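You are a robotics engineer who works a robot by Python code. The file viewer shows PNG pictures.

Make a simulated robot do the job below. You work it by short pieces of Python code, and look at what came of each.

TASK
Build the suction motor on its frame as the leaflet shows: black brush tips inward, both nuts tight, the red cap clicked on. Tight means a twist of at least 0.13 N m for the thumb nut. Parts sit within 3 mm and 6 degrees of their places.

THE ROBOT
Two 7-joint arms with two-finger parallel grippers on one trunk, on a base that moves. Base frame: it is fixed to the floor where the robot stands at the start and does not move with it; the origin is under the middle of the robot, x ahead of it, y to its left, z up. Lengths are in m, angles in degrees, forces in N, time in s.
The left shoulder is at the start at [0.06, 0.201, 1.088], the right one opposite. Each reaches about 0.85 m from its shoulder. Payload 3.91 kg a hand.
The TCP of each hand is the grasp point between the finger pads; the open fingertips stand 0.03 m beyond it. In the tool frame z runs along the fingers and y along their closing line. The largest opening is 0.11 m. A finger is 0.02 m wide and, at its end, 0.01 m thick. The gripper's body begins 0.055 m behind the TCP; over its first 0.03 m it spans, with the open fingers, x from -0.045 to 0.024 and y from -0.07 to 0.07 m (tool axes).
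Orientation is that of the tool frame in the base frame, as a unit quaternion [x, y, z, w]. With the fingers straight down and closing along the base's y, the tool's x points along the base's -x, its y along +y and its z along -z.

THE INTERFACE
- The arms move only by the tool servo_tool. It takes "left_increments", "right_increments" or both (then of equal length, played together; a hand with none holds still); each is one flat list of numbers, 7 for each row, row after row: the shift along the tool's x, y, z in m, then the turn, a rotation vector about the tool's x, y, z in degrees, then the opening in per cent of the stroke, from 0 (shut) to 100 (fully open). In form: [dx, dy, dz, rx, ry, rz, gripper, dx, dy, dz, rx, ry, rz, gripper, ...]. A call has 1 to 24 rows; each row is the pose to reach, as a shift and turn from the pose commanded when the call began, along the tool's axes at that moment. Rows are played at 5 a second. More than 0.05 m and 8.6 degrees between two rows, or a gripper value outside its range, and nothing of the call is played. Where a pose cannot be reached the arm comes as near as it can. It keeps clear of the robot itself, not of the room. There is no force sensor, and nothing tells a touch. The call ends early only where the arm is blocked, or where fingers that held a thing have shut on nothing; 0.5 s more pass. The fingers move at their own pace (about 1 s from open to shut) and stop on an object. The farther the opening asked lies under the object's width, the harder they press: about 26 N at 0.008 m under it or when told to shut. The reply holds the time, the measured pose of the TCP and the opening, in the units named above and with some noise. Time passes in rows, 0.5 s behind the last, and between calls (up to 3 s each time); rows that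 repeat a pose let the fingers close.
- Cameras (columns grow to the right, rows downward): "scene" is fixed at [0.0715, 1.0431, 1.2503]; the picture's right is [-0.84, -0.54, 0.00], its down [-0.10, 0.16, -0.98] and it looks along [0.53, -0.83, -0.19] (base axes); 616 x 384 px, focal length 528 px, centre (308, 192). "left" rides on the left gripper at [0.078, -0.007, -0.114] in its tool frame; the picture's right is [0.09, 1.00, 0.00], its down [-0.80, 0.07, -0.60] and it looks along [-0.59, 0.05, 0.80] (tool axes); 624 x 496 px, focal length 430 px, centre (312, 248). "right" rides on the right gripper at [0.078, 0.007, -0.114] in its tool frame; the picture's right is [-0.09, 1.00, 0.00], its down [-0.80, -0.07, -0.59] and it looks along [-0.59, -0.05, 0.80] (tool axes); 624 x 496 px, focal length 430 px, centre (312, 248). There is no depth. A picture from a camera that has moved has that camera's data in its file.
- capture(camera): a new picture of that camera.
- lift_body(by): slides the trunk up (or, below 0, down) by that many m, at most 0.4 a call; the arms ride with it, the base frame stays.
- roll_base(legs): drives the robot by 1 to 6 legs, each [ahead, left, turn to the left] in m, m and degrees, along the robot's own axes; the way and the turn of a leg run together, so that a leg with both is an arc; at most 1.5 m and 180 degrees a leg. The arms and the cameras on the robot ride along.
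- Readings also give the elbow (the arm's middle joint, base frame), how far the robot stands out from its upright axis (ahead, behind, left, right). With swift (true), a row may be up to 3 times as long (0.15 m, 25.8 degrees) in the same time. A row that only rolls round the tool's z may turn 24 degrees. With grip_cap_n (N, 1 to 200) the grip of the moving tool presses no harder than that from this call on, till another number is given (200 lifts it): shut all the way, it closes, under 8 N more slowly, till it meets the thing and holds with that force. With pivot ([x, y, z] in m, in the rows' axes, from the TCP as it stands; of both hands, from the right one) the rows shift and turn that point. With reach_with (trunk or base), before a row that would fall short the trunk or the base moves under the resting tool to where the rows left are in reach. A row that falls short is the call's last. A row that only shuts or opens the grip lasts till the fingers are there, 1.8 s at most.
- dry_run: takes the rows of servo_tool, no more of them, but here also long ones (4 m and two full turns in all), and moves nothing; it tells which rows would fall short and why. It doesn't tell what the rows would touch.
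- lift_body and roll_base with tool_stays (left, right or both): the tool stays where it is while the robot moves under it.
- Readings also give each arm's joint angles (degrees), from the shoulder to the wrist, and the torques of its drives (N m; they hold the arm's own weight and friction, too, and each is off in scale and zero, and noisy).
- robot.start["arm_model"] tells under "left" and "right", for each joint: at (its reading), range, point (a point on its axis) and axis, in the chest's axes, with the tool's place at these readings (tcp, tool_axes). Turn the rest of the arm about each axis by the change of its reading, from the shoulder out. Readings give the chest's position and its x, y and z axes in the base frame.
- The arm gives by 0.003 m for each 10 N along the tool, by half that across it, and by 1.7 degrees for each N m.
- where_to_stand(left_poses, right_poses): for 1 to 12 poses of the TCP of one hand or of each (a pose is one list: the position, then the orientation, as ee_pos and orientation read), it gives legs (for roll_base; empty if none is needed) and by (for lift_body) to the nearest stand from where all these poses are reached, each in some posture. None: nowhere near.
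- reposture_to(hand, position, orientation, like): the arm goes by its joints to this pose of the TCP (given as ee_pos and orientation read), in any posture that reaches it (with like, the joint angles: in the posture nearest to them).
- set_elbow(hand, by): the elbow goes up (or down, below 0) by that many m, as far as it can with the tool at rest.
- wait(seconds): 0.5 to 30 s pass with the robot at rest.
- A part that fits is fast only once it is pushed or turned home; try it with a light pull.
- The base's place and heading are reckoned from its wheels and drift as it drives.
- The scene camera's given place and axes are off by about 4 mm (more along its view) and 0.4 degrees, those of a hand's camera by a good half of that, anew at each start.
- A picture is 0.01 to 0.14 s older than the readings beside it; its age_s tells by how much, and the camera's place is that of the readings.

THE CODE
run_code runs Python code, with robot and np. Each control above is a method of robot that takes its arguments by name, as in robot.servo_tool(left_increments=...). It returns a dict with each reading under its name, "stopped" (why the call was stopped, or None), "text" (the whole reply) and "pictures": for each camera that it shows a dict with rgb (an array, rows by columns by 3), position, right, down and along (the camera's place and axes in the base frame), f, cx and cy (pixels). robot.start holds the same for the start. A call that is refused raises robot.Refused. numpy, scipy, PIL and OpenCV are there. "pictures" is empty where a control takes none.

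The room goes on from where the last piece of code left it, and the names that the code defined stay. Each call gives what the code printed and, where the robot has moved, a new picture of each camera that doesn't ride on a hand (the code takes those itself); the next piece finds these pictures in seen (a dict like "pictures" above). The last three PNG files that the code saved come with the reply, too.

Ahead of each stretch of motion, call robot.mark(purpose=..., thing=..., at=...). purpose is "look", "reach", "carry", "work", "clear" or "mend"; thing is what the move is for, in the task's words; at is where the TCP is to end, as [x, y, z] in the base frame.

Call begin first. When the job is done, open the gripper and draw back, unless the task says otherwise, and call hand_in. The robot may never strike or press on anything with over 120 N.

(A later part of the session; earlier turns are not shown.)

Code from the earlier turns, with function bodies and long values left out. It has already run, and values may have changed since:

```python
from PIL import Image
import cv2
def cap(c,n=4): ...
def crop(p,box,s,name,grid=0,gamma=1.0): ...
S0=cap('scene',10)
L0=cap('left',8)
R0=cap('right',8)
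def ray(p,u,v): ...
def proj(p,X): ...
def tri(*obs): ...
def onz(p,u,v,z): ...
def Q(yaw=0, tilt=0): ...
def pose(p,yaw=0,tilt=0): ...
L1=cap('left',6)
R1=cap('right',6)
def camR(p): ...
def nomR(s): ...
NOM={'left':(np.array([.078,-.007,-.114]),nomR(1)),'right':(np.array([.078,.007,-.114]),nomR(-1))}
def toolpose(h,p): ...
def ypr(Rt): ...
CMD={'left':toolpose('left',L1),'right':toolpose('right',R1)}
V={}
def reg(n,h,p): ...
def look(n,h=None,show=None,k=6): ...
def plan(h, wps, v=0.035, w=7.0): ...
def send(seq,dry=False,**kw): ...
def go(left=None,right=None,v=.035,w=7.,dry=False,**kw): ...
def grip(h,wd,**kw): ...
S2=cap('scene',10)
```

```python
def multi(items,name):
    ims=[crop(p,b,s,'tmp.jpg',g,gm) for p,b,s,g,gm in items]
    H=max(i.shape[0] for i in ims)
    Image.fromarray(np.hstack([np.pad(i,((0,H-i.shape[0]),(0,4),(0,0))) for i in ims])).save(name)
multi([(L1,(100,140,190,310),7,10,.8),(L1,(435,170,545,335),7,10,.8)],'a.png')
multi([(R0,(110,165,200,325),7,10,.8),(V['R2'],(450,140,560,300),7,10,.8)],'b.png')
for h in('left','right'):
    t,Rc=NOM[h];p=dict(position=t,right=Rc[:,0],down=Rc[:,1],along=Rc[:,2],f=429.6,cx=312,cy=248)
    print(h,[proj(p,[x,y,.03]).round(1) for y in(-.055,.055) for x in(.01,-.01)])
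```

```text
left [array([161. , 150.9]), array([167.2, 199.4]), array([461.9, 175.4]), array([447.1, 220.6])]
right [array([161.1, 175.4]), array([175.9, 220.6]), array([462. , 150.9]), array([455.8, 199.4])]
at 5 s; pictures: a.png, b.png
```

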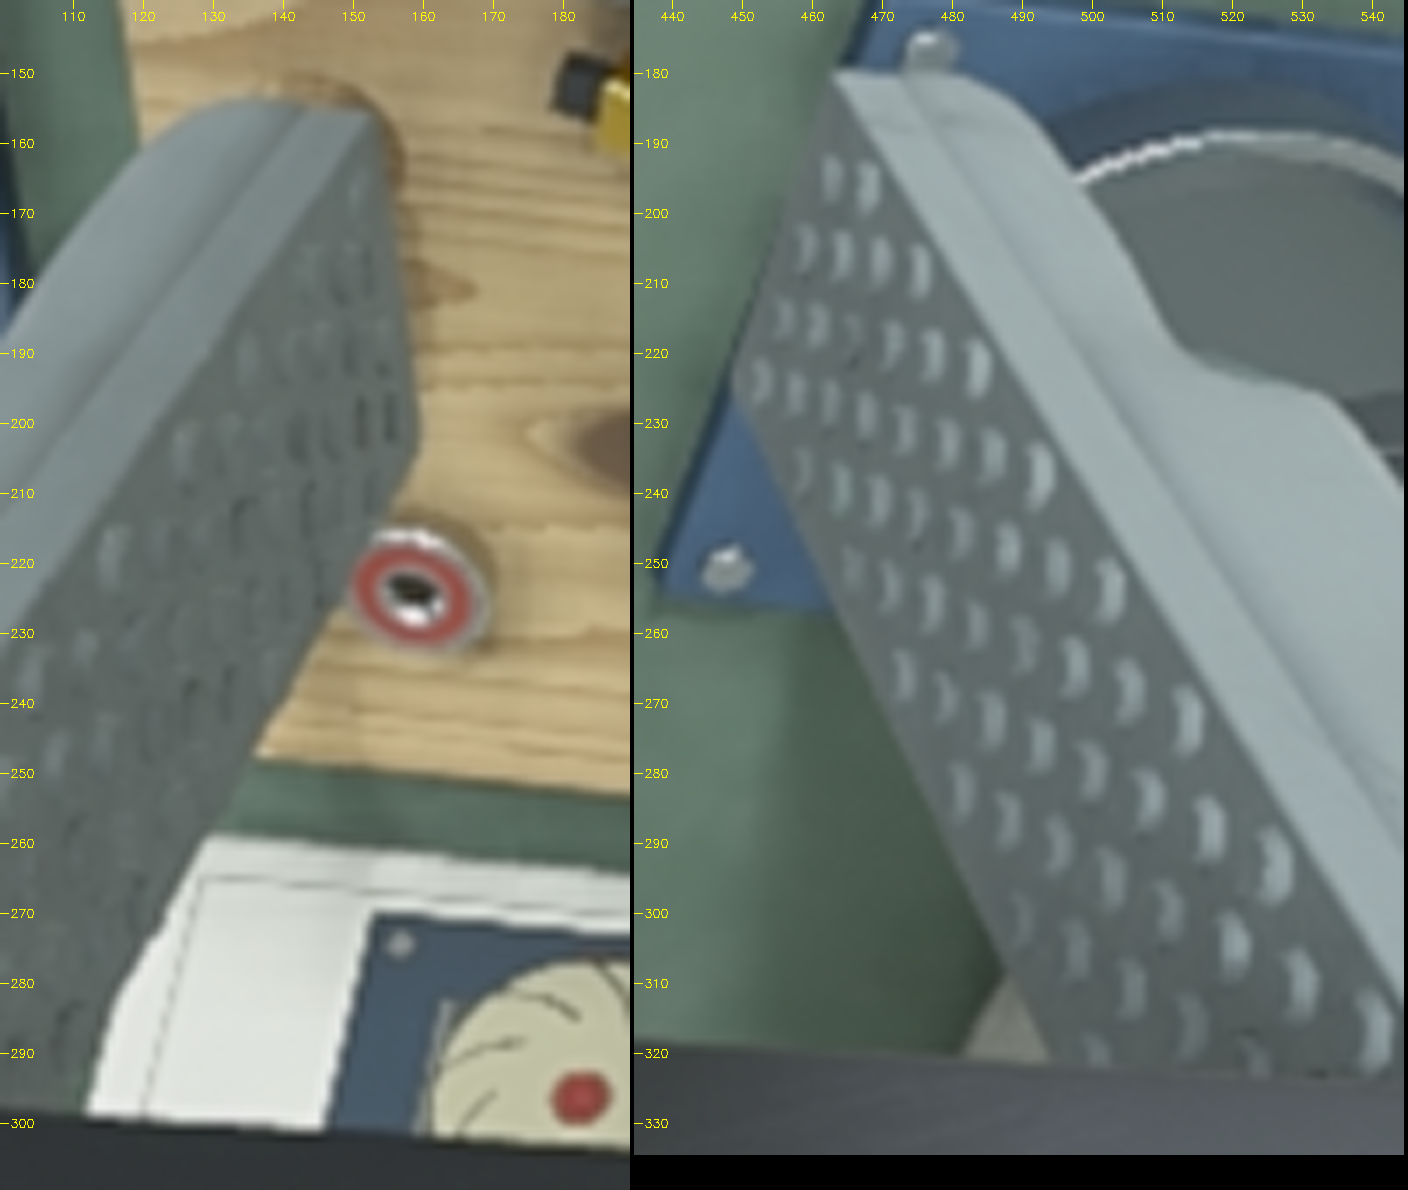

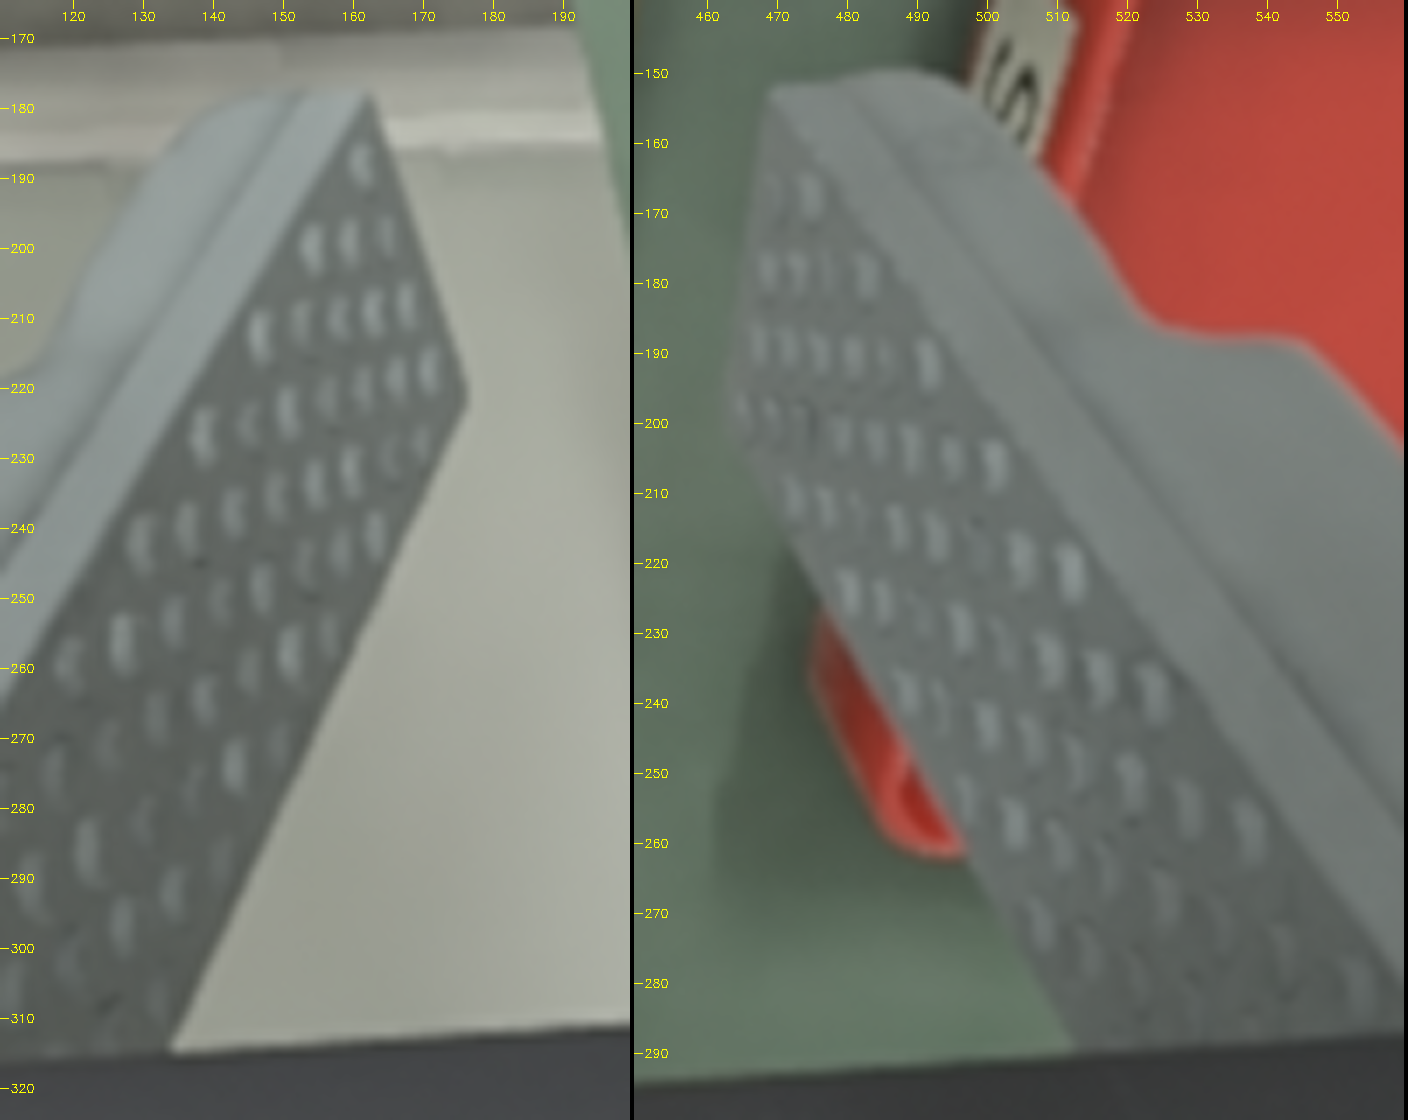

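```python
from scipy.optimize import least_squares
from scipy.ndimage import map_coordinates, gaussian_filter
reg('L0','left',L0);reg('R0','right',R0)
S0['hand']='scene';S0['raw']={k:np.array(S0[k]) for k in['position','right','down','along']};V['S']=S0
def blob(p,u,v,rad,dark=True):
    g=p['rgb'].mean(2);yy,xx=np.mgrid[:g.shape[0],:g.shape[1]]
    for i in range(5):
        m=np.hypot(xx-u,yy-v)<rad;a=g[m] if dark else -g[m];lo,hi=np.percentile(a,[10,80]);w=np.clip(((lo+hi)/2-a)/(hi-lo)*3+.5,0,1)
        u,v=(w*xx[m]).sum()/w.sum(),(w*yy[m]).sum()/w.sum()
    return round(u,2),round(v,2)
OBS={
'rodL':{'S':(324.8,224.5),'L0':(182,299.5),'R1':(401.6,170.7),'L1':(5.6,194.6)},
'rodR':{'S':(344.2,217.3),'L0':(115.6,293.6),'R1':(306.8,175.3)},
'seat':{'S':(334.5,269.5),'L0':(172.5,243.5),'R1':(345.8,124.6),'L1':(23.3,146.8)},
'sNL':{'S':(335,287),'L0':(223,218.4),'R1':(416.9,71.4),'L1':(77.2,113.9),'R0':blob(R0,557,178.5,7,False)},
'sNR':{'S':(368.5,269),'R1':(274.6,78.2),'R0':blob(R0,433.5,183.5,7,False)},
'sFR':{'S':(333,261),'R1':(282.9,167.1),'R0':blob(R0,424.5,250.3,6.5,False),'R2':blob(V['R2'],518.5,37.5,11,False)},
'sFL':{'L0':(222.5,271.7),'R1':(408.5,162.1),'L1':(91.1,185.6)},
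'bL1':{'S':(348.5,303),'L0':(254.3,184),'L1':(106.7,68.3)},
'bL2':{'S':(281.5,343.5),'L0':(406.7,201),'L1':(290.6,91.5)},
'bL3':{'S':(176.3,306.7),'L1':(274,261.3),'R1':(600.3,225.6)},
'bR1':{'S':(399,271.5),'R0':(402.5,137.5),'R1':(227,16.8)},
'bR2':{'S':(434.3,250),'R0':(213.3,145.5),'R1':(8,28)},
'bR3':{'R1':(258.5,237.7),'R2':(446,158.5)},
'nut1':{'S':(388.5,255.5),'R0':(361.5,185.5),'R1':(187.2,77.6)},
'nut2':{'S':(410,249),'R0':(288.7,174.5),'R1':(98.4,62.7)},
'imp':{'S':(383.5,234.5),'R0':(279.7,245.6),'R1':(102.3,153.9),'R2':(272.5,1.5)},
'bearL':{'S':(254.4,281.3),'L0':(276,301.5),'L1':(158.5,224.6)},
'bearR':{'R0':(277.5,294),'R2':(270.7,131.5)},
'brH1':{'S':(302.4,300.8),'L0':(318.3,227.7),'L1':(186,122.6),'R1':(564.5,55.5)},
'brH2':{'S':(275.5,315.4),'L0':(375.2,233.6),'L1':(254.5,131.1)},
'caH1':{'S':(249,300.9),'L0':(349.8,275),'L1':(234.7,187.3),'R1':(599,132.6)},
'caH2':{'S':(218.7,290.8),'L1':(231.4,237.3),'R1':(572.2,199.3)},
'stH2':{'R1':(222.8,229),'R2':(426.7,131.4),'S':(323.5,235.3)},
'stC1':{'R0':(302.3,288.7),'R2':(312.5,96.7)},
'stC2':{'R0':(378,285.7),'R2':(442.7,90.8),'R1':(226,205.6)},
}
TOB={'left':[(152.8,155.3),(159.7,203.5),(463,179.7),(448,225)]+[blob(L1,u,v,20,False) for u,v in[(32.5,331),(164.5,338),(469.5,354.5),(588,361.5)]],
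 'right':[(162.4,177.5),(176.7,222),(468.8,152),(462.3,200.3)]+[blob(R1,u,v,20,False) for u,v in[(45,353.5),(161.5,346),(459.5,328),(588,320.5)]]}
TOB['left'][4:]=[(32,330.6),(164.3,337.8),(469.3,354.7),(588,361.3)];TOB['right'][4:]=[(44.8,353.3),(161.2,346.2),(459.3,328.3),(588.2,320.2)]
CAL={};PT={}
def mk(pos,Rm,p): return dict(position=pos,right=Rm[:,0],down=Rm[:,1],along=Rm[:,2],f=p['f'],cx=p['cx'],cy=p['cy'])
def rv(a): return cv2.Rodrigues(np.radians(np.array(a,float)))[0]
def toolcam(h,c):
    t,Rc=NOM[h];return mk(t+c[h][:3]*1e-3,rv(c[h][3:6])@Rc,L1)
def calcam(n,p,c):
    h=p['hand']
    if h=='scene': return mk(p['raw']['position']+c['scene'][:3]*1e-3,rv(c['scene'][3:])@camR(p['raw']),p)
    tc=toolcam(h,c);tp,Rt=p['tp'];Rt=Rt.as_matrix()
    if n in c: tp=tp+c[n][:3]*1e-3;Rt=rv(c[n][3:])@Rt
    if n in('L0','R0'): Ro=rv([0,0,c['odo'][2]]);tp=Ro@tp+np.r_[c['odo'][:2]*1e-3,0];Rt=Ro@Rt
    return mk(tp+Rt@tc['position'],Rt@np.stack([tc['right'],tc['down'],tc['along']],1),p)
def applycal(p,n=None):
    if CAL: p.update(calcam(n,p,CAL))
EXTRA=[lambda P:[(P['rodL'][2]-P['rodR'][2])/2e-4],lambda P:[(P[a][2]-P['sNL'][2])/2e-4 for a in('sNR','sFR','sFL')],
 lambda P:[(P[a][2]-P['bL1'][2])/4e-4 for a in('bL2','bL3','bR1','bR2','bR3')],
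 lambda P:list(((P['rodL']+P['rodR'])/2-P['seat'])[:2]/2e-4),lambda P:list(((P['sNL']+P['sNR']+P['sFL']+P['sFR'])/4-P['seat'])[:2]/2e-4)]
def BA(sv=(.3,.03),verbose=True):
    names=list(OBS);views=sorted({v for o in OBS.values() for v in o})
    pri={'left':np.r_[[2.5]*3,[.3]*3],'right':np.r_[[2.5]*3,[.3]*3],'scene':np.r_[[8]*3,[.5]*3],'odo':np.r_[5,5,.5],'tool':np.r_[.3,.3,.3,1,5,5,5]}
    for v in views:
        if v!='S': pri[v]=np.r_[[sv[0]]*3,[sv[1]]*3]
    X0=[PT[n] if n in PT else tri(*[(V[v],*uv[:2]) for v,uv in OBS[n].items()])[0] for n in names]
    x0=np.r_[np.concatenate([CAL.get(k,0*s) for k,s in pri.items()]),np.ravel(X0)*1e3]
    idx={v:[i for i,n in enumerate(names) if v in OBS[n]] for v in views};uv={v:np.array([OBS[names[i]][v][:2] for i in idx[v]]) for v in views}
    def un(x):
        c={};i=0
        for k,s in pri.items(): c[k]=x[i:i+len(s)];i+=len(s)
        return c,x[i:].reshape(-1,3)*1e-3
    def toolres(c):
        a,b,z,bx,by1,by2,bz=np.array([10,55,30,24,22,42,-66])*1e-3+c['tool']*1e-3
        T=np.array([[a,-b,z],[-a,-b,z],[a,b,z],[-a,b,z],[bx,-by2,bz],[bx,-by1,bz],[bx,by1,bz],[bx,by2,bz]])
        return [proj(toolcam(h,c),T)-np.array(TOB[h]) for h in TOB]
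    def f(x):
        c,X=un(x);r=[c[k]/s for k,s in pri.items()]
        for v in views: r.append(((proj(calcam(v,V[v],c),X[idx[v]])-uv[v])/.35).ravel())
        r+= [t.ravel()/.5 for t in toolres(c)]
        P=dict(zip(names,X));r+=[np.array(e(P)) for e in EXTRA]
        return np.concatenate(r)
    s=least_squares(f,x0,loss='soft_l1',f_scale=2,max_nfev=25);c,X=un(s.x);CAL.update(c);PT.update(zip(names,X))
    sd=np.sqrt(np.diag(np.linalg.inv(s.jac.T@s.jac)));cs,Xs=un(sd)
    for v in V: applycal(V[v],v)
    print('cost',s.cost,len(s.fun)-len(x0))
    for k in c:
        if verbose or k in('left','right'): print(k,c[k].round(2),cs[k].round(2))
    if verbose: print([np.abs(t).max(1).round(1) for t in toolres(c)])
    for i,n in enumerate(names):
        e={v:(proj(V[v],X[i])-u[:2]).round(1).tolist() for v,u in OBS[n].items()};e={k:v for k,v in e.items() if np.abs(v).max()>.6}
        if verbose or e: print(n,X[i],(Xs[i]*1e3).round(1),e)
BA()
```

```text
cost 290.55341207262506 130
left [-0.46  1.21  3.07 -0.08  0.15  0.12] [0.57 0.19 0.98 0.05 0.11 0.06]
right [-0.17 -1.79  1.23 -0.08 -0.01  0.02] [0.58 0.17 1.   0.05 0.12 0.06]
scene [-0.06 -0.03  0.06 -0.03 -0.19  0.08] [2.7  2.18 3.36 0.12 0.22 0.12]
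odo [ 1.3   1.03 -0.01] [0.58 0.9  0.08]
tool [-0.16  0.52 -0.42  1.44  2.07  1.79  0.16] [0.1  0.37 0.4  0.87 0.45 0.81 1.  ]
L0 [ 0.37  0.41 -0.1   0.03 -0.01  0.03] [0.35 0.36 0.29 0.03 0.03 0.04]
L1 [-0.28 -0.59 -0.08 -0.01  0.01 -0.01] [0.32 0.42 0.28 0.03 0.03 0.03]
R0 [-0.   -0.11 -0.03 -0.01  0.   -0.03] [0.29 0.29 0.28 0.03 0.03 0.03]
R1 [ 0.73 -0.39 -1.36 -0.01 -0.03 -0.01] [0.39 0.31 0.53 0.03 0.03 0.03]
R2 [-0.68 -0.33  0.09 -0.02  0.02  0.01] [0.43 0.34 0.29 0.03 0.03 0.03]
[array([0.1, 0.3, 0.3, 0.3, 0.5, 0.7, 0.2, 0.3]), array([0.3, 0.7, 0.6, 0.5, 0.2, 0.1, 0.3, 0.1])]
rodL [0.5755 0.2044 1.0011] [0.8 0.4 1.2] {}
rodR [0.5727 0.1322 1.0011] [0.8 0.5 1.2] {'L0': [0.7, -0.0], 'R1': [-1.0, -0.2]}
seat [0.574  0.1684 0.9007] [0.8 0.4 1.4] {}
sNL [0.5335 0.2342 0.8934] [0.8 0.5 1.3] {'L0': [1.0, -0.5], 'R1': [-0.7, -0.0], 'L1': [1.1, -0.4], 'R0': [-0.7, 0.7]}
sNR [0.528  0.1069 0.8924] [0.8 0.4 1.4] {}
sFR [0.6159 0.103  0.8932] [0.9 0.4 1.3] {'R0': [-0.0, 0.7]}
sFL [0.6182 0.2303 0.8993] [1.1 0.5 1.9] {'L1': [-1.5, -0.1]}
bL1 [0.4872 0.2688 0.8841] [0.9 0.9 1.4] {'L0': [-1.8, -0.0], 'L1': [-0.9, 0.9]}
bL2 [0.4941 0.4612 0.8844] [0.9 0.6 1.5] {'S': [-0.0, 1.6]}
bL3 [0.7217 0.452  0.8891] [1.2 0.7 1.6] {}
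bR1 [0.4764 0.0731 0.8846] [0.8 0.5 1.4] {}
bR2 [ 0.4683 -0.119   0.883 ] [0.9 0.8 1.5] {'R0': [-1.0, -0.4]}
bR3 [0.7055 0.0628 0.8877] [1.1 0.5 1.7] {}
nut1 [0.5187 0.0303 0.9002] [0.9 0.5 1.5] {}
nut2 [ 0.4998 -0.0439  0.899 ] [0.9 0.6 1.5] {}
imp [ 0.576  -0.0622  0.9173] [0.9 0.5 1.5] {'S': [-0.9, 0.3], 'R2': [-0.3, -0.8]}
bearL [0.6707 0.303  0.8959] [1.5 0.9 2. ] {'S': [-0.2, 1.0], 'L0': [-1.6, 0.2]}
bearR [ 0.6683 -0.0786  0.8921] [1.2 0.6 2.4] {}
brH1 [0.5274 0.354  0.9096] [0.9 0.5 1.4] {'L0': [0.7, 0.1]}
brH2 [0.5321 0.4249 0.9067] [1.  0.6 1.7] {'S': [-0.5, 0.9]}
caH1 [0.5998 0.4036 0.9099] [1.  0.6 1.4] {'L0': [0.7, 0.2]}
caH2 [0.6712 0.3982 0.9104] [1.1 0.6 1.5] {'S': [0.8, -0.0], 'R1': [0.2, 0.7]}
stH2 [0.6677 0.0372 0.9214] [1.7 0.7 2.6] {'R1': [2.8, 0.0], 'R2': [-0.1, 1.2], 'S': [4.1, 1.8]}
stC1 [ 0.6345 -0.0426  0.9233] [1.  0.5 2. ] {}
stC2 [0.6377 0.0449 0.9247] [0.9 0.5 1.5] {}
at 5 s; pictures: none, as the robot has not moved
```

```python
def edgeline(p,a,b,n=30,hw=4):
    a=np.array(a,float);b=np.array(b,float);d=(b-a)/np.linalg.norm(b-a);nn=np.array([-d[1],d[0]]);out=[]
    s=np.arange(-hw,hw+.01,.1)
    for t in np.linspace(0,1,n):
        c=a+(b-a)*t;pr=0
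        for k in range(-3,4):
            q=c+k*d+s[:,None]*nn;pr=pr+np.stack([map_coordinates(p['rgb'][...,ch],[q[:,1],q[:,0]],order=1,mode='nearest') for ch in range(3)],1)
        g=np.linalg.norm(gaussian_filter(pr,(6,0),order=(1,0),mode='nearest'),axis=1);out.append(s[g.argmax()])
    return np.array(out)
for n,a,b in[('L1',(5,25),(618,109)),('L1',(5,399),(618,425)),('R0',(190,118),(618,99)),('R1',(5,415),(618,379)),('L0',(5,130),(450,181))]:
    e=edgeline(V[n],a,b);t=np.linspace(-1,1,len(e));print(n,np.polyfit(t,e,2),e.round(1))
del OBS['stH2']['S']
BA(sv=(1,.1))
```

```text
L1 [-0.236  -0.1694 -0.0126] [ 0.  -0.1  0.1  0.1  0.1  0.   0.  -0.2 -0.4 -0.2  0.1 -0.1  0.   0.   0.   0.   0.   0.1  0.1  0.2  0.  -0.3 -0.2  0.   0.1  0.1 -0.7 -1.7  0.
  0. ]
L1 [ 0.2725  1.6155 -0.3771] [-1.7 -1.7 -1.7 -1.5 -1.4 -1.2 -1.2 -1.1 -1.  -1.  -0.8 -0.7 -0.6 -0.5 -0.4 -0.3 -0.3 -0.2  0.   0.1  0.2  0.4  0.5  0.6  0.9  1.   1.1  1.2  1.4
  1.5]
R0 [ 0.1153 -0.2781 -0.7011] [-0.4 -0.5 -0.3 -0.5 -0.6 -0.2 -0.6 -0.5 -0.2 -0.4 -0.6 -0.4 -0.6 -0.8 -0.9 -0.7 -0.9 -0.7 -0.8 -0.8 -0.9 -0.7 -0.9 -1.  -1.  -0.8 -0.8 -0.6 -0.9
 -0.8]
R1 [-0.912   0.1719  2.4416] [1.5 1.7 1.8 2.1 0.6 0.4 2.1 2.3 2.4 2.6 2.8 3.1 3.  2.9 2.8 3.  3.4 1.4 1.6 1.4 1.6 2.  2.  1.9 1.9 2.3 2.7 2.8 2.7 0.7]
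L0 [-0.01    0.7329  1.6036] [0.9 1.  1.  1.1 1.1 0.9 1.1 1.2 1.1 1.3 1.3 1.4 1.5 1.6 1.8 1.7 1.7 1.9 1.7 1.7 1.8 1.8 2.1 2.1 2.2 2.2 2.1 2.1 2.2 2.4]
cost 28.482400942304473 128
left [-0.74  0.72  4.05 -0.21  0.13  0.01] [0.52 0.2  0.85 0.06 0.12 0.07]
right [-0.49 -1.55  2.17 -0.05 -0.02  0.05] [0.52 0.18 0.86 0.05 0.12 0.07]
scene [ 1.55  1.31  0.58 -0.27  0.25  0.21] [2.73 2.69 2.82 0.1  0.17 0.12]
odo [ 2.3   2.42 -0.03] [1.21 1.47 0.11]
tool [-0.2   0.3  -0.08 -0.52  2.8   3.17  2.55] [0.09 0.31 0.3  0.79 0.41 0.73 0.89]
L0 [-0.32  0.35  0.24 -0.    0.02  0.01] [0.86 0.87 0.74 0.08 0.09 0.09]
L1 [-0.38 -0.08  0.04 -0.01  0.02  0.05] [0.81 0.86 0.73 0.08 0.09 0.08]
R0 [ 0.42 -0.25  0.12 -0.05 -0.03 -0.03] [0.86 0.87 0.71 0.09 0.09 0.09]
R1 [ 1.28 -0.09 -0.81 -0.01 -0.03  0.04] [0.78 0.69 0.61 0.07 0.08 0.08]
R2 [-0.89  0.06  0.35  0.02  0.03 -0.09] [0.83 0.83 0.74 0.1  0.1  0.1 ]
[array([0.1, 0.3, 0.2, 0.2, 0.3, 0.1, 0.1, 0.2]), array([0.2, 0.3, 0.2, 0.1, 0.2, 0.1, 0.2, 0.1])]
rodL [0.5769 0.2053 0.9996] [1.  0.7 1.4] {}
rodR [0.5743 0.1332 0.9997] [1.  0.7 1.4] {}
seat [0.5755 0.1693 0.8989] [1.  0.7 1.6] {}
sNL [0.5346 0.2351 0.8929] [1.  0.7 1.6] {}
sNR [0.5289 0.1072 0.8928] [1.  0.7 1.6] {}
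sFR [0.6165 0.1034 0.8928] [1.1 0.7 1.6] {}
sFL [0.6224 0.2313 0.8929] [1.2 0.7 1.6] {}
bL1 [0.4857 0.2732 0.8871] [1.  0.8 1.6] {}
bL2 [0.4931 0.4628 0.8871] [1.1 1.  1.6] {}
bL3 [0.7231 0.4533 0.8872] [1.5 1.1 1.6] {}
bR1 [0.4771 0.0735 0.8872] [1.  0.8 1.6] {}
bR2 [ 0.4688 -0.1161  0.887 ] [1.1 1.1 1.6] {}
bR3 [0.7061 0.0631 0.8872] [1.4 0.8 1.6] {}
nut1 [0.5194 0.031  0.9019] [1.1 0.8 1.7] {}
nut2 [ 0.5004 -0.0425  0.9014] [1.1 1.  1.7] {}
imp [ 0.5761 -0.0612  0.9189] [1.1 1.  1.6] {}
bearL [0.6679 0.3071 0.8984] [1.4 0.9 1.7] {}
bearR [ 0.6658 -0.0773  0.8976] [1.4 1.1 2.2] {}
brH1 [0.5284 0.355  0.9083] [1.  0.8 1.5] {}
brH2 [0.5311 0.4271 0.9085] [1.1 0.9 1.6] {}
caH1 [0.6009 0.4049 0.9083] [1.2 0.9 1.6] {}
caH2 [0.6726 0.3994 0.9081] [1.3 0.9 1.6] {}
stH2 [0.6647 0.0362 0.9266] [1.2 0.8 1.7] {}
stC1 [ 0.633  -0.0419  0.9276] [1.2 0.9 1.9] {}
stC2 [0.6376 0.0451 0.926 ] [1.2 0.8 1.6] {}
at 5 s; pictures: none, as the robot has not moved
```

```python
BA(sv=(.1,.02),verbose=False)
BA(sv=(.5,.03),verbose=False)
BA(sv=(.5,.05))
crop(S0,(275,208,365,300),13,'a.png',5,gamma=.7)
crop(S0,(345,222,425,272),15,'b.png',5,gamma=.7)
```

```text
cost 50.2397822062092 128
left [-0.48  0.5   4.34 -0.27  0.04 -0.06] [0.47 0.15 0.82 0.05 0.08 0.05]
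right [ 0.01 -1.45  2.62  0.01 -0.3   0.03] [0.48 0.13 0.83 0.04 0.09 0.05]
bL1 [0.4865 0.2737 0.8872] [0.7 0.4 1. ] {'S': [-0.2, -0.7]}
bL3 [0.7242 0.454  0.8874] [1.  0.6 1.1] {'S': [-0.7, -0.5], 'R1': [-0.3, -0.7]}
imp [ 0.5776 -0.0617  0.9184] [0.6 0.3 1.2] {'R1': [0.8, 0.7], 'R2': [-0.3, -0.8]}
cost 33.763635448142125 128
left [-0.72  0.65  4.09 -0.23  0.13 -0.01] [0.49 0.18 0.84 0.05 0.1  0.06]
right [-0.41 -1.5   2.24 -0.03 -0.07  0.06] [0.5  0.16 0.85 0.05 0.1  0.06]
cost 33.291734924216335 128
left [-0.72  0.66  4.09 -0.23  0.13 -0.01] [0.5  0.18 0.84 0.05 0.1  0.06]
right [-0.43 -1.5   2.23 -0.03 -0.06  0.06] [0.5  0.16 0.85 0.05 0.11 0.06]
scene [ 2.02  1.72  0.96 -0.25  0.26  0.18] [2.51 2.   2.78 0.1  0.17 0.11]
odo [ 2.31  2.47 -0.05] [0.73 0.97 0.08]
tool [-0.2   0.29 -0.08 -0.67  2.88  3.32  2.73] [0.09 0.31 0.3  0.75 0.39 0.7  0.86]
L0 [-0.19  0.28  0.09  0.01  0.01  0.01] [0.46 0.47 0.43 0.05 0.05 0.05]
L1 [-0.18 -0.07  0.04 -0.01  0.01  0.01] [0.45 0.45 0.43 0.05 0.05 0.05]
R0 [ 0.22 -0.26  0.14 -0.02 -0.02 -0.02] [0.46 0.46 0.42 0.05 0.05 0.05]
R1 [ 1.11  0.01 -0.54 -0.01 -0.02  0.02] [0.51 0.38 0.41 0.04 0.05 0.05]
R2 [-0.75  0.03  0.21  0.01  0.02 -0.02] [0.53 0.44 0.45 0.05 0.05 0.05]
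[array([0.1, 0.3, 0.3, 0.1, 0.3, 0.1, 0.1, 0.1]), array([0.3, 0.3, 0.3, 0.2, 0.2, 0.2, 0.2, 0.1])]
rodL [0.577  0.2054 0.9996] [0.8 0.4 1.1] {}
rodR [0.5744 0.1332 0.9996] [0.8 0.4 1.1] {}
seat [0.5757 0.1693 0.8989] [0.8 0.4 1.3] {}
sNL [0.5347 0.2352 0.8928] [0.8 0.5 1.2] {}
sNR [0.529  0.1073 0.8927] [0.8 0.5 1.2] {}
sFR [0.6166 0.1033 0.8927] [0.9 0.5 1.2] {}
sFL [0.6226 0.2314 0.8928] [0.9 0.5 1.2] {}
bL1 [0.4859 0.2734 0.8871] [0.8 0.5 1.3] {}
bL2 [0.4934 0.4629 0.8871] [0.9 0.6 1.3] {}
bL3 [0.7234 0.4534 0.8872] [1.2 0.7 1.3] {}
bR1 [0.4772 0.0735 0.8872] [0.8 0.5 1.3] {}
bR2 [ 0.4688 -0.1162  0.887 ] [0.8 0.8 1.3] {}
bR3 [0.7062 0.063  0.8872] [1.  0.5 1.3] {}
nut1 [0.5195 0.031  0.9018] [0.8 0.5 1.4] {}
nut2 [ 0.5004 -0.0426  0.9014] [0.8 0.6 1.4] {}
imp [ 0.5764 -0.0614  0.9186] [0.8 0.6 1.3] {}
bearL [0.6681 0.3072 0.8984] [1.2 0.7 1.5] {}
bearR [ 0.6663 -0.0774  0.8971] [1.1 0.7 1.9] {}
brH1 [0.5285 0.3552 0.9084] [0.8 0.5 1.2] {}
brH2 [0.5313 0.4272 0.9085] [0.9 0.6 1.3] {}
caH1 [0.6011 0.405  0.9084] [0.9 0.6 1.3] {}
caH2 [0.6729 0.3995 0.9082] [1.1 0.6 1.3] {}
stH2 [0.6649 0.0361 0.9266] [1.  0.5 1.4] {}
stC1 [ 0.6333 -0.042   0.9272] [1.  0.6 1.6] {}
stC2 [0.6378 0.045  0.9259] [0.9 0.5 1.3] {}
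at 5 s; pictures: a.png, b.png
```

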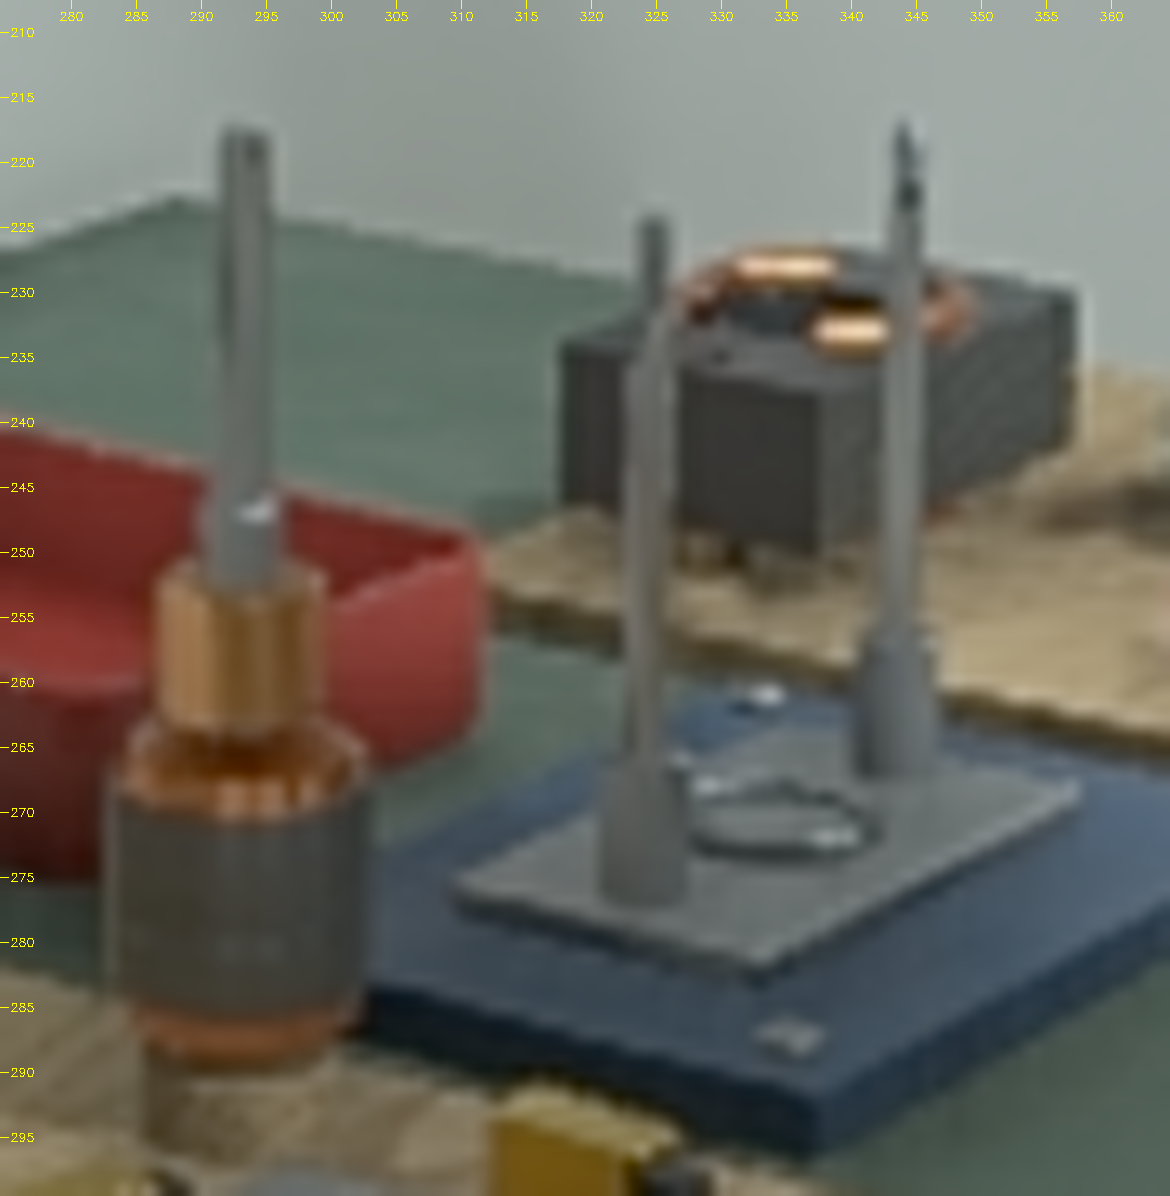

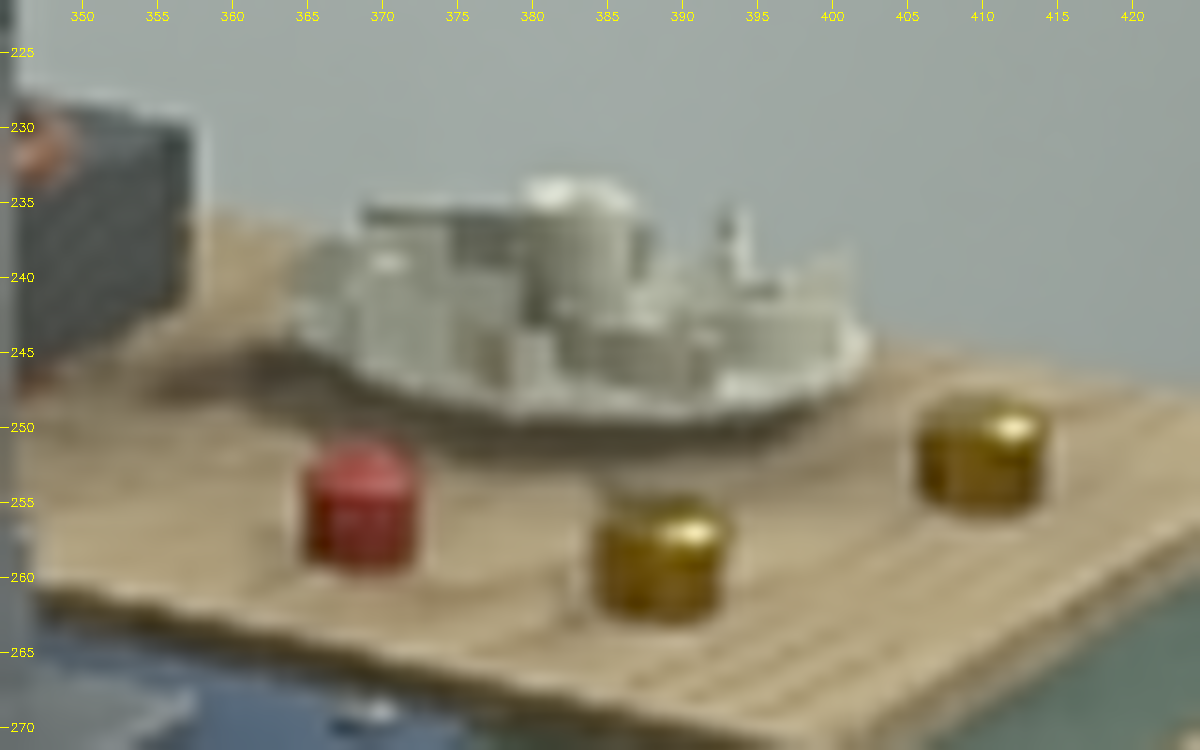

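```python
def onaxis(p,u,v,xy):
    o,d=ray(p,u,v);t=(np.array(xy[:2])-o[:2])@d[:2]/(d[:2]@d[:2]);return o+d*t
print('plate c',tri((S0,333,281),(R1,397.3,92.6),(L1,64,127.3),(L0,210,228.3)))
print('plate c',tri((S0,309.3,275.5),(L1,73.8,172.8),(L0,211,262.7)))
print('spacer top L',tri((S0,324.3,266.3),(R1,386.8,130.3),(L1,48.7,157)))
print('spacer top R',tri((S0,343.5,256.5),(R1,307.6,133.3)))
X,e=tri((S0,293.1,246.5),(R1,514.2,159.3),(L0,267.3,298.2));print('rotor shoulder',X,e);ROT=X
for n,v in[('top',217.5),('comm top',251.8),('comm bot',263),('core top',268.2),('core bot',284),('wind bot',287.3),('stand bot',294.5)]: print(n,onaxis(S0,293.2,v,X))
def dia(p,a,b,z): return np.linalg.norm(onz(p,*a,z)-onz(p,*b,z))
print('ring out',dia(R1,(328,125.3),(363.6,124),.898),'in',dia(R1,(331.3,125),(360.3,124),.898))
print('bear',dia(V['R2'],(254,132),(287.6,131),.897),'hole',dia(V['R2'],(264.3,132),(277,131),.897))
print('stator hole',dia(V['R2'],(319.7,136),(329.6,135.7),.9266),'bore',dia(V['R2'],(348.7,135),(403,132.5),.9266))
print('rod',dia(R1,(303.3,175),(310.4,175),.9996),dia(R1,(304.3,150),(311.1,150),.96))
print('stator',onz(V['R2'],324.7,135.8,.9266),onz(V['R2'],426.7,131.4,.9266),onz(V['R2'],315.3,172.3,.9266),onz(V['R2'],433.7,166.5,.9266))
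print('stator bottom',onaxis(S0,337.7,249.8,PT['stC2']),onaxis(S0,337.7,237.3,PT['stC2']))
print('bear bottom',onaxis(S0,254.4,286.3,PT['bearL']),onaxis(S0,254.4,281.3,PT['bearL']))
print('carrier bottom',onaxis(S0,249,312,PT['caH1']),'bridge bottom',onaxis(S0,275.5,327,PT['brH2']))
print('nut',onaxis(S0,388.5,262,PT['nut1']),dia(R1,(176.5,77),(198.5,77),.9))
print('imp hub',dia(R0,(271.3,246),(288,245.3),.9186),'disc',dia(R0,(240.7,233),(321,232),.897))
```

```text
plate c (array([0.5502, 0.2181, 0.8956]), [array([-0.3,  0.2]), array([ 0.4, -0.9]), array([-0.5, -0. ]), array([-0.3,  0.3])])
plate c (array([0.6047, 0.2168, 0.8962]), [array([-0.4, -0.3]), array([ 0.2, -0.2]), array([-0.3, -0.5])])
spacer top L (array([0.577 , 0.2054, 0.9167]), [array([-0.1, -0.1]), array([-0.2, -0.5]), array([0.2, 0.2])])
spacer top R (array([0.574 , 0.1333, 0.9175]), [array([0.2, 0.1]), array([0.2, 0.4])])
rotor shoulder [0.5863 0.2988 0.9783] [array([-0.1, -0.1]), array([0.4, 0.4]), array([-0.2, -0.5])]
top [0.586  0.2986 1.0313]
comm top [0.586  0.2986 0.9683]
comm bot [0.586  0.2986 0.9474]
core top [0.586  0.2986 0.9377]
core bot [0.5859 0.2985 0.9078]
wind bot [0.5859 0.2985 0.9015]
stand bot [0.5859 0.2985 0.8877]
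ring out 0.033860670323530066 in 0.027577841309186404
bear 0.026168279115819513 hole 0.00994759140980012
stator hole 0.007027374986570232 bore 0.0383014436738182
rod 0.005426708916953351 0.005673437540621745
stator [ 0.6616 -0.0358  0.9266] [0.6649 0.0361 0.9266] [ 0.6894 -0.0448  0.9266] [0.6926 0.0431 0.9266]
stator bottom [0.6381 0.0452 0.8983] [0.6385 0.0454 0.9276]
bear bottom [0.6684 0.3074 0.8885] [0.6683 0.3074 0.8984]
carrier bottom [0.6016 0.4054 0.889 ] bridge bottom [0.5311 0.427  0.8893]
nut [0.5195 0.031  0.8878] 0.019545557557492085
imp hub 0.018285986026361067 disc 0.09063909170628005
at 5 s; pictures: none, as the robot has not moved
```

```python
FY=-2.5;EX=np.array([np.cos(np.radians(FY)),np.sin(np.radians(FY)),0]);EY=np.array([-EX[1],EX[0],0]);EZ=np.array([0,0,1.])
OBS['pNL']={'S':(333,281),'R1':(397.3,92.6),'L1':(64,127.3),'L0':(210,228.3)}
def xyz(p,z): return np.array([p[0],p[1],z])
g=xyz(PT['bearL'],.9224)+.0081*EX
CMD['left']=(np.array([.6537,.4388,1.1601]),CMD['left'][1])
CMD['right']=(np.array([.6205,-.0402,1.1075]),CMD['right'][1])
a=dict(left=[(g+.035*EZ,Q(FY,-26),.042)])
go(**a,dry=True)
robot.mark(purpose='reach',thing='first bearing',at=list(g))
r=go(**a);look('L3',show='a.png')
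```

```text
every row is in reach
t 7.2 left [0.675, 0.3054, 0.9588] w 0.0423 q [-1.0, 62.3, 14.4, 52.2, -26.5, 97.6, 17.4] tau [-6.71, -18.58, 2.44, -4.79, 0.07, 0.5, -0.01]
L3 tool [0.676  0.3041 0.9597] [-2.82 26.    1.33] cmd [0.6762 0.3068 0.9574] [-2.78 25.97  1.22] rd (array([0.675 , 0.3054, 0.9588]), array([ 0.021,  0.974,  0.006, -0.226]), 0.0423)
at 7 s; pictures: scene, a.png
```

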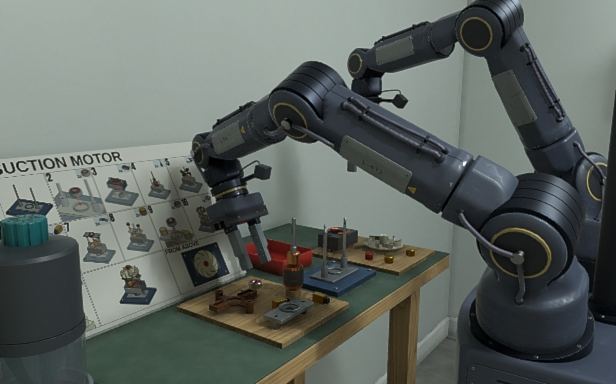

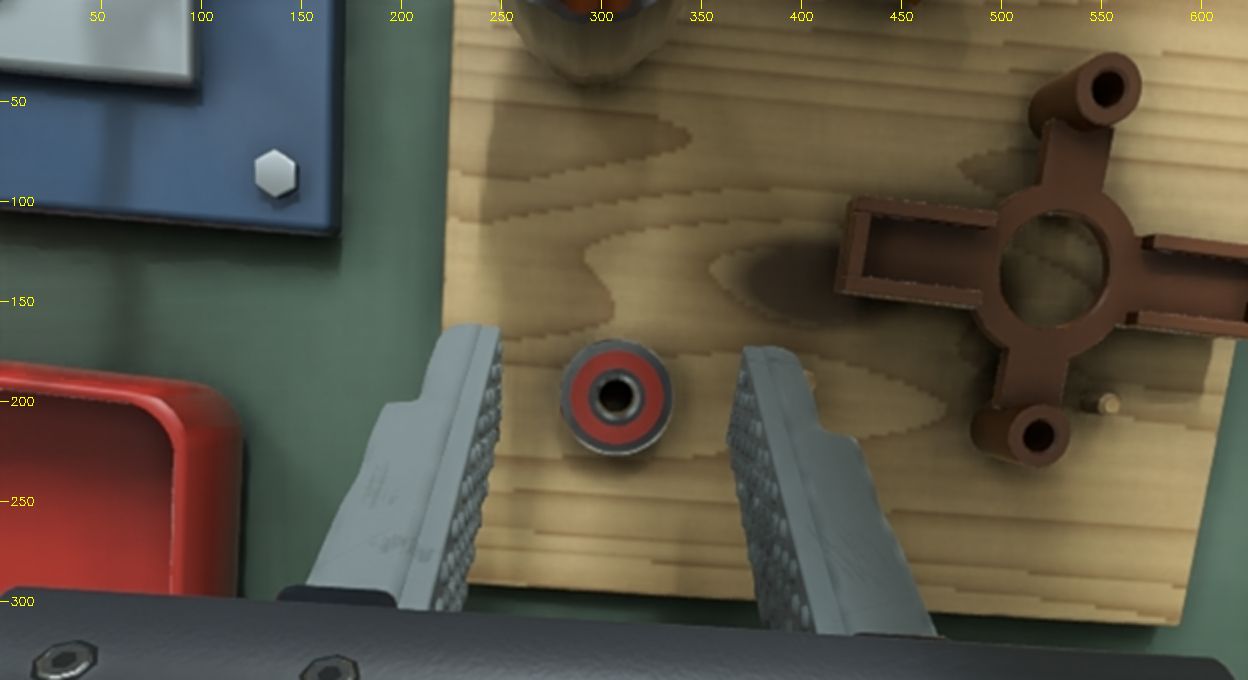

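```python
def circ(c,r,n=60,a0=0,a1=360,ax=None):
    a=np.radians(np.linspace(a0,a1,n,endpoint=(a1-a0<360)));e1,e2=(np.array([1.,0,0]),np.array([0,1.,0])) if ax is None else ax
    return np.array(c)+r*(np.cos(a)[:,None]*e1+np.sin(a)[:,None]*e2)
def seg(a,b,n=15): return np.linspace(np.array(a,float),np.array(b,float),n)
def red(p): a=p['rgb'];return (a[...,0]-(a[...,1]+a[...,2])/2)[...,None]
def findedge(img,uv,hw,sign=0):
    t=np.gradient(uv,axis=0);t/=np.linalg.norm(t,axis=1)[:,None];nn=np.c_[-t[:,1],t[:,0]]
    s=np.arange(-hw-2,hw+2.01,.1);q=uv[:,None]+s[None,:,None]*nn[:,None]
    pr=sum(np.stack([map_coordinates(img[...,ch],[q[...,1]+k*t[:,1:2],q[...,0]+k*t[:,0:1]],order=1,mode='nearest') for ch in range(img.shape[2])],-1) for k in(-1,0,1))/3
    d=gaussian_filter(pr,(0,6,0),order=(0,1,0),mode='nearest')
    g=np.linalg.norm(d,axis=2) if not sign else sign*d.sum(2)
    g=g*(np.abs(s)<=hw+.01);k=g.argmax(1)
    ok=(np.abs(s[k])<hw-.05)&(uv[:,0]>1)&(uv[:,1]>1)&(uv[:,0]<img.shape[1]-2)
    return uv+s[k][:,None]*nn,nn,ok*np.clip(g.max(1)/.25,0,1)
def fit(model,x0,hws=(4,2.5,1.5,1.5),prior=None,quiet=False):
    # model(x)-> list of (camera,points[,img[,sign]]); x in mm/deg
    x=np.array(x0,float)
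    for hw in hws:
        E=[findedge(m[2] if len(m)>2 and m[2] is not None else m[0]['rgb'],proj(m[0],m[1]),hw,m[3] if len(m)>3 else 0) for m in model(x)]
        def f(y):
            r=[((proj(m[0],m[1])-e[0])*e[1]).sum(1)*e[2] for m,e in zip(model(y),E)]
            if prior is not None: r.append((y-np.array(x0))/np.array(prior)*.3)
            return np.concatenate(r)
        s=least_squares(f,x,loss='cauchy',f_scale=.5);x=s.x
    if not quiet: print('fit',x.round(2),'mad px',np.median(np.abs(s.fun[s.fun!=0])).round(2),'used',np.mean(s.fun!=0).round(2))
    return x
def over(p,curves,box,s,name,gamma=.8,grid=10):
    a=crop(p,box,s,name,grid,gamma)
    for c in curves:
        for u,v in np.atleast_2d(proj(p,c)): cv2.circle(a,(int((u-box[0]+.5)*s),int((v-box[1]+.5)*s)),1,(0,255,0),-1)
    Image.fromarray(a).save(name);return a
def cfit(n,c,r,img=None,hws=(4,2.5,1.5,1.5),uv=None,a=(0,360),sign=0):
    p=V[n];c=np.array(c) if uv is None else onz(p,*uv,c[2]);im=None if img is None else img(p)
    x=fit(lambda x:[(p,circ([x[0]/1e3,x[1]/1e3,c[2]],x[2]/1e3,48,*a),im,sign)],[c[0]*1e3,c[1]*1e3,r*1e3],hws)
    return tuple(proj(p,[x[0]/1e3,x[1]/1e3,c[2]]).round(2))
OBS['bearL']['L3']=cfit('L3',PT['bearL'],.0103,red,uv=(307.5,198))
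OBS['bearL']['L1']=cfit('L1',PT['bearL'],.0103,red,hws=(1.5,1))
OBS['bearR']['R2']=cfit('R2',PT['bearR'],.0103,red,hws=(2,1))
OBS['bearR']['R0']=cfit('R0',PT['bearR'],.0103,red,hws=(1.5,1))
OBS['caH1']['L3']=cfit('L3',PT['caH1'],.0035,uv=(553.5,44))
OBS['caH2']['L3']=cfit('L3',PT['caH2'],.0035,uv=(518.5,217))
OBS['sFL']['L3']=(137,86.3);OBS['bL3']['L3']=(589.5,311)
BA(sv=(.7,.05))
crop(V['L3'],(400,15,624,245),5,'a.png',10,.7);crop(V['L3'],(200,150,420,260),6,'b.png',10,.7)
```

```text
fit [667.57 305.96  10.45] mad px 0.01 used 1.0
fit [668.14 306.66  10.33] mad px 0.07 used 1.0
fit [666.68 -77.49  10.07] mad px 0.01 used 1.0
fit [667.13 -77.35  10.15] mad px 0.13 used 0.94
fit [600.76 404.33   3.43] mad px 0.1 used 1.0
fit [672.55 398.68   3.49] mad px 0.1 used 1.0
cost 40.09670315558249 143
left [-0.79  0.77  3.98 -0.19  0.16  0.02] [0.5  0.17 0.76 0.05 0.09 0.06]
right [-0.53 -1.58  2.12 -0.05 -0.01  0.04] [0.51 0.15 0.78 0.05 0.1  0.06]
scene [ 3.11  0.37  0.44 -0.29  0.29  0.15] [2.44 1.79 2.69 0.09 0.17 0.11]
odo [ 2.42  2.42 -0.05] [0.87 1.05 0.08]
tool [-0.2   0.3  -0.09 -0.38  2.72  3.02  2.37] [0.09 0.29 0.3  0.72 0.38 0.68 0.8 ]
L0 [-0.31  0.3   0.25  0.    0.01  0.  ] [0.62 0.61 0.55 0.05 0.05 0.05]
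L1 [-0.21 -0.31  0.07 -0.02  0.01  0.02] [0.57 0.56 0.53 0.05 0.05 0.04]
L3 [ 0.12  0.41 -0.15  0.01 -0.01 -0.01] [0.58 0.45 0.54 0.05 0.05 0.05]
R0 [ 0.36 -0.26  0.17 -0.01 -0.01 -0.01] [0.62 0.61 0.54 0.05 0.05 0.05]
R1 [ 1.17 -0.27 -0.7  -0.01 -0.01  0.02] [0.56 0.45 0.44 0.04 0.05 0.04]
R2 [-1.11  0.13  0.29  0.01  0.01 -0.02] [0.59 0.54 0.55 0.05 0.05 0.05]
[array([0.1, 0.3, 0.2, 0.2, 0.3, 0.1, 0.1, 0.2]), array([0.2, 0.3, 0.3, 0.1, 0.2, 0.2, 0.2, 0.1])]
rodL [0.5766 0.2051 1.    ] [0.6 0.4 1. ] {}
rodR [0.5739 0.133  1.0001] [0.6 0.5 1. ] {}
seat [0.5752 0.1691 0.8995] [0.6 0.4 1.1] {}
sNL [0.5343 0.2348 0.8934] [0.6 0.5 1.1] {}
sNR [0.5285 0.1072 0.8934] [0.6 0.5 1.1] {}
sFR [0.616  0.1033 0.8934] [0.7 0.5 1.1] {}
sFL [0.6219 0.2309 0.8935] [0.6 0.5 1.1] {}
bL1 [0.4855 0.273  0.8877] [0.6 0.5 1.1] {'S': [-0.1, -0.7]}
bL2 [0.493  0.4623 0.8877] [0.7 0.6 1.1] {}
bL3 [0.7217 0.4528 0.8879] [0.7 0.7 1.1] {'R1': [0.2, -1.0]}
bR1 [0.4768 0.0735 0.8878] [0.6 0.5 1.1] {}
bR2 [ 0.4685 -0.1159  0.8876] [0.7 0.8 1.1] {}
bR3 [0.7054 0.0631 0.8878] [0.8 0.6 1.2] {}
nut1 [0.5191 0.031  0.9023] [0.7 0.6 1.3] {}
nut2 [ 0.5    -0.0425  0.902 ] [0.7 0.7 1.3] {}
imp [ 0.5758 -0.0612  0.9192] [0.7 0.6 1.2] {}
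bearL [0.6677 0.3064 0.8986] [0.6 0.5 1.2] {}
bearR [ 0.6657 -0.0771  0.8984] [1.  0.7 1.8] {}
brH1 [0.5281 0.3547 0.9088] [0.6 0.5 1.1] {}
brH2 [0.531  0.4266 0.9089] [0.7 0.6 1.2] {}
caH1 [0.6009 0.4046 0.9085] [0.6 0.6 1.1] {}
caH2 [0.6726 0.3989 0.9083] [0.7 0.6 1.1] {}
stH2 [0.6642 0.0362 0.9271] [0.8 0.5 1.4] {}
stC1 [ 0.6327 -0.0418  0.9277] [0.8 0.6 1.6] {}
stC2 [0.6371 0.045  0.9264] [0.7 0.5 1.3] {}
pNL [0.5502 0.2176 0.8955] [0.7 0.5 1.2] {}
at 7 s; pictures: a.png, b.png
```

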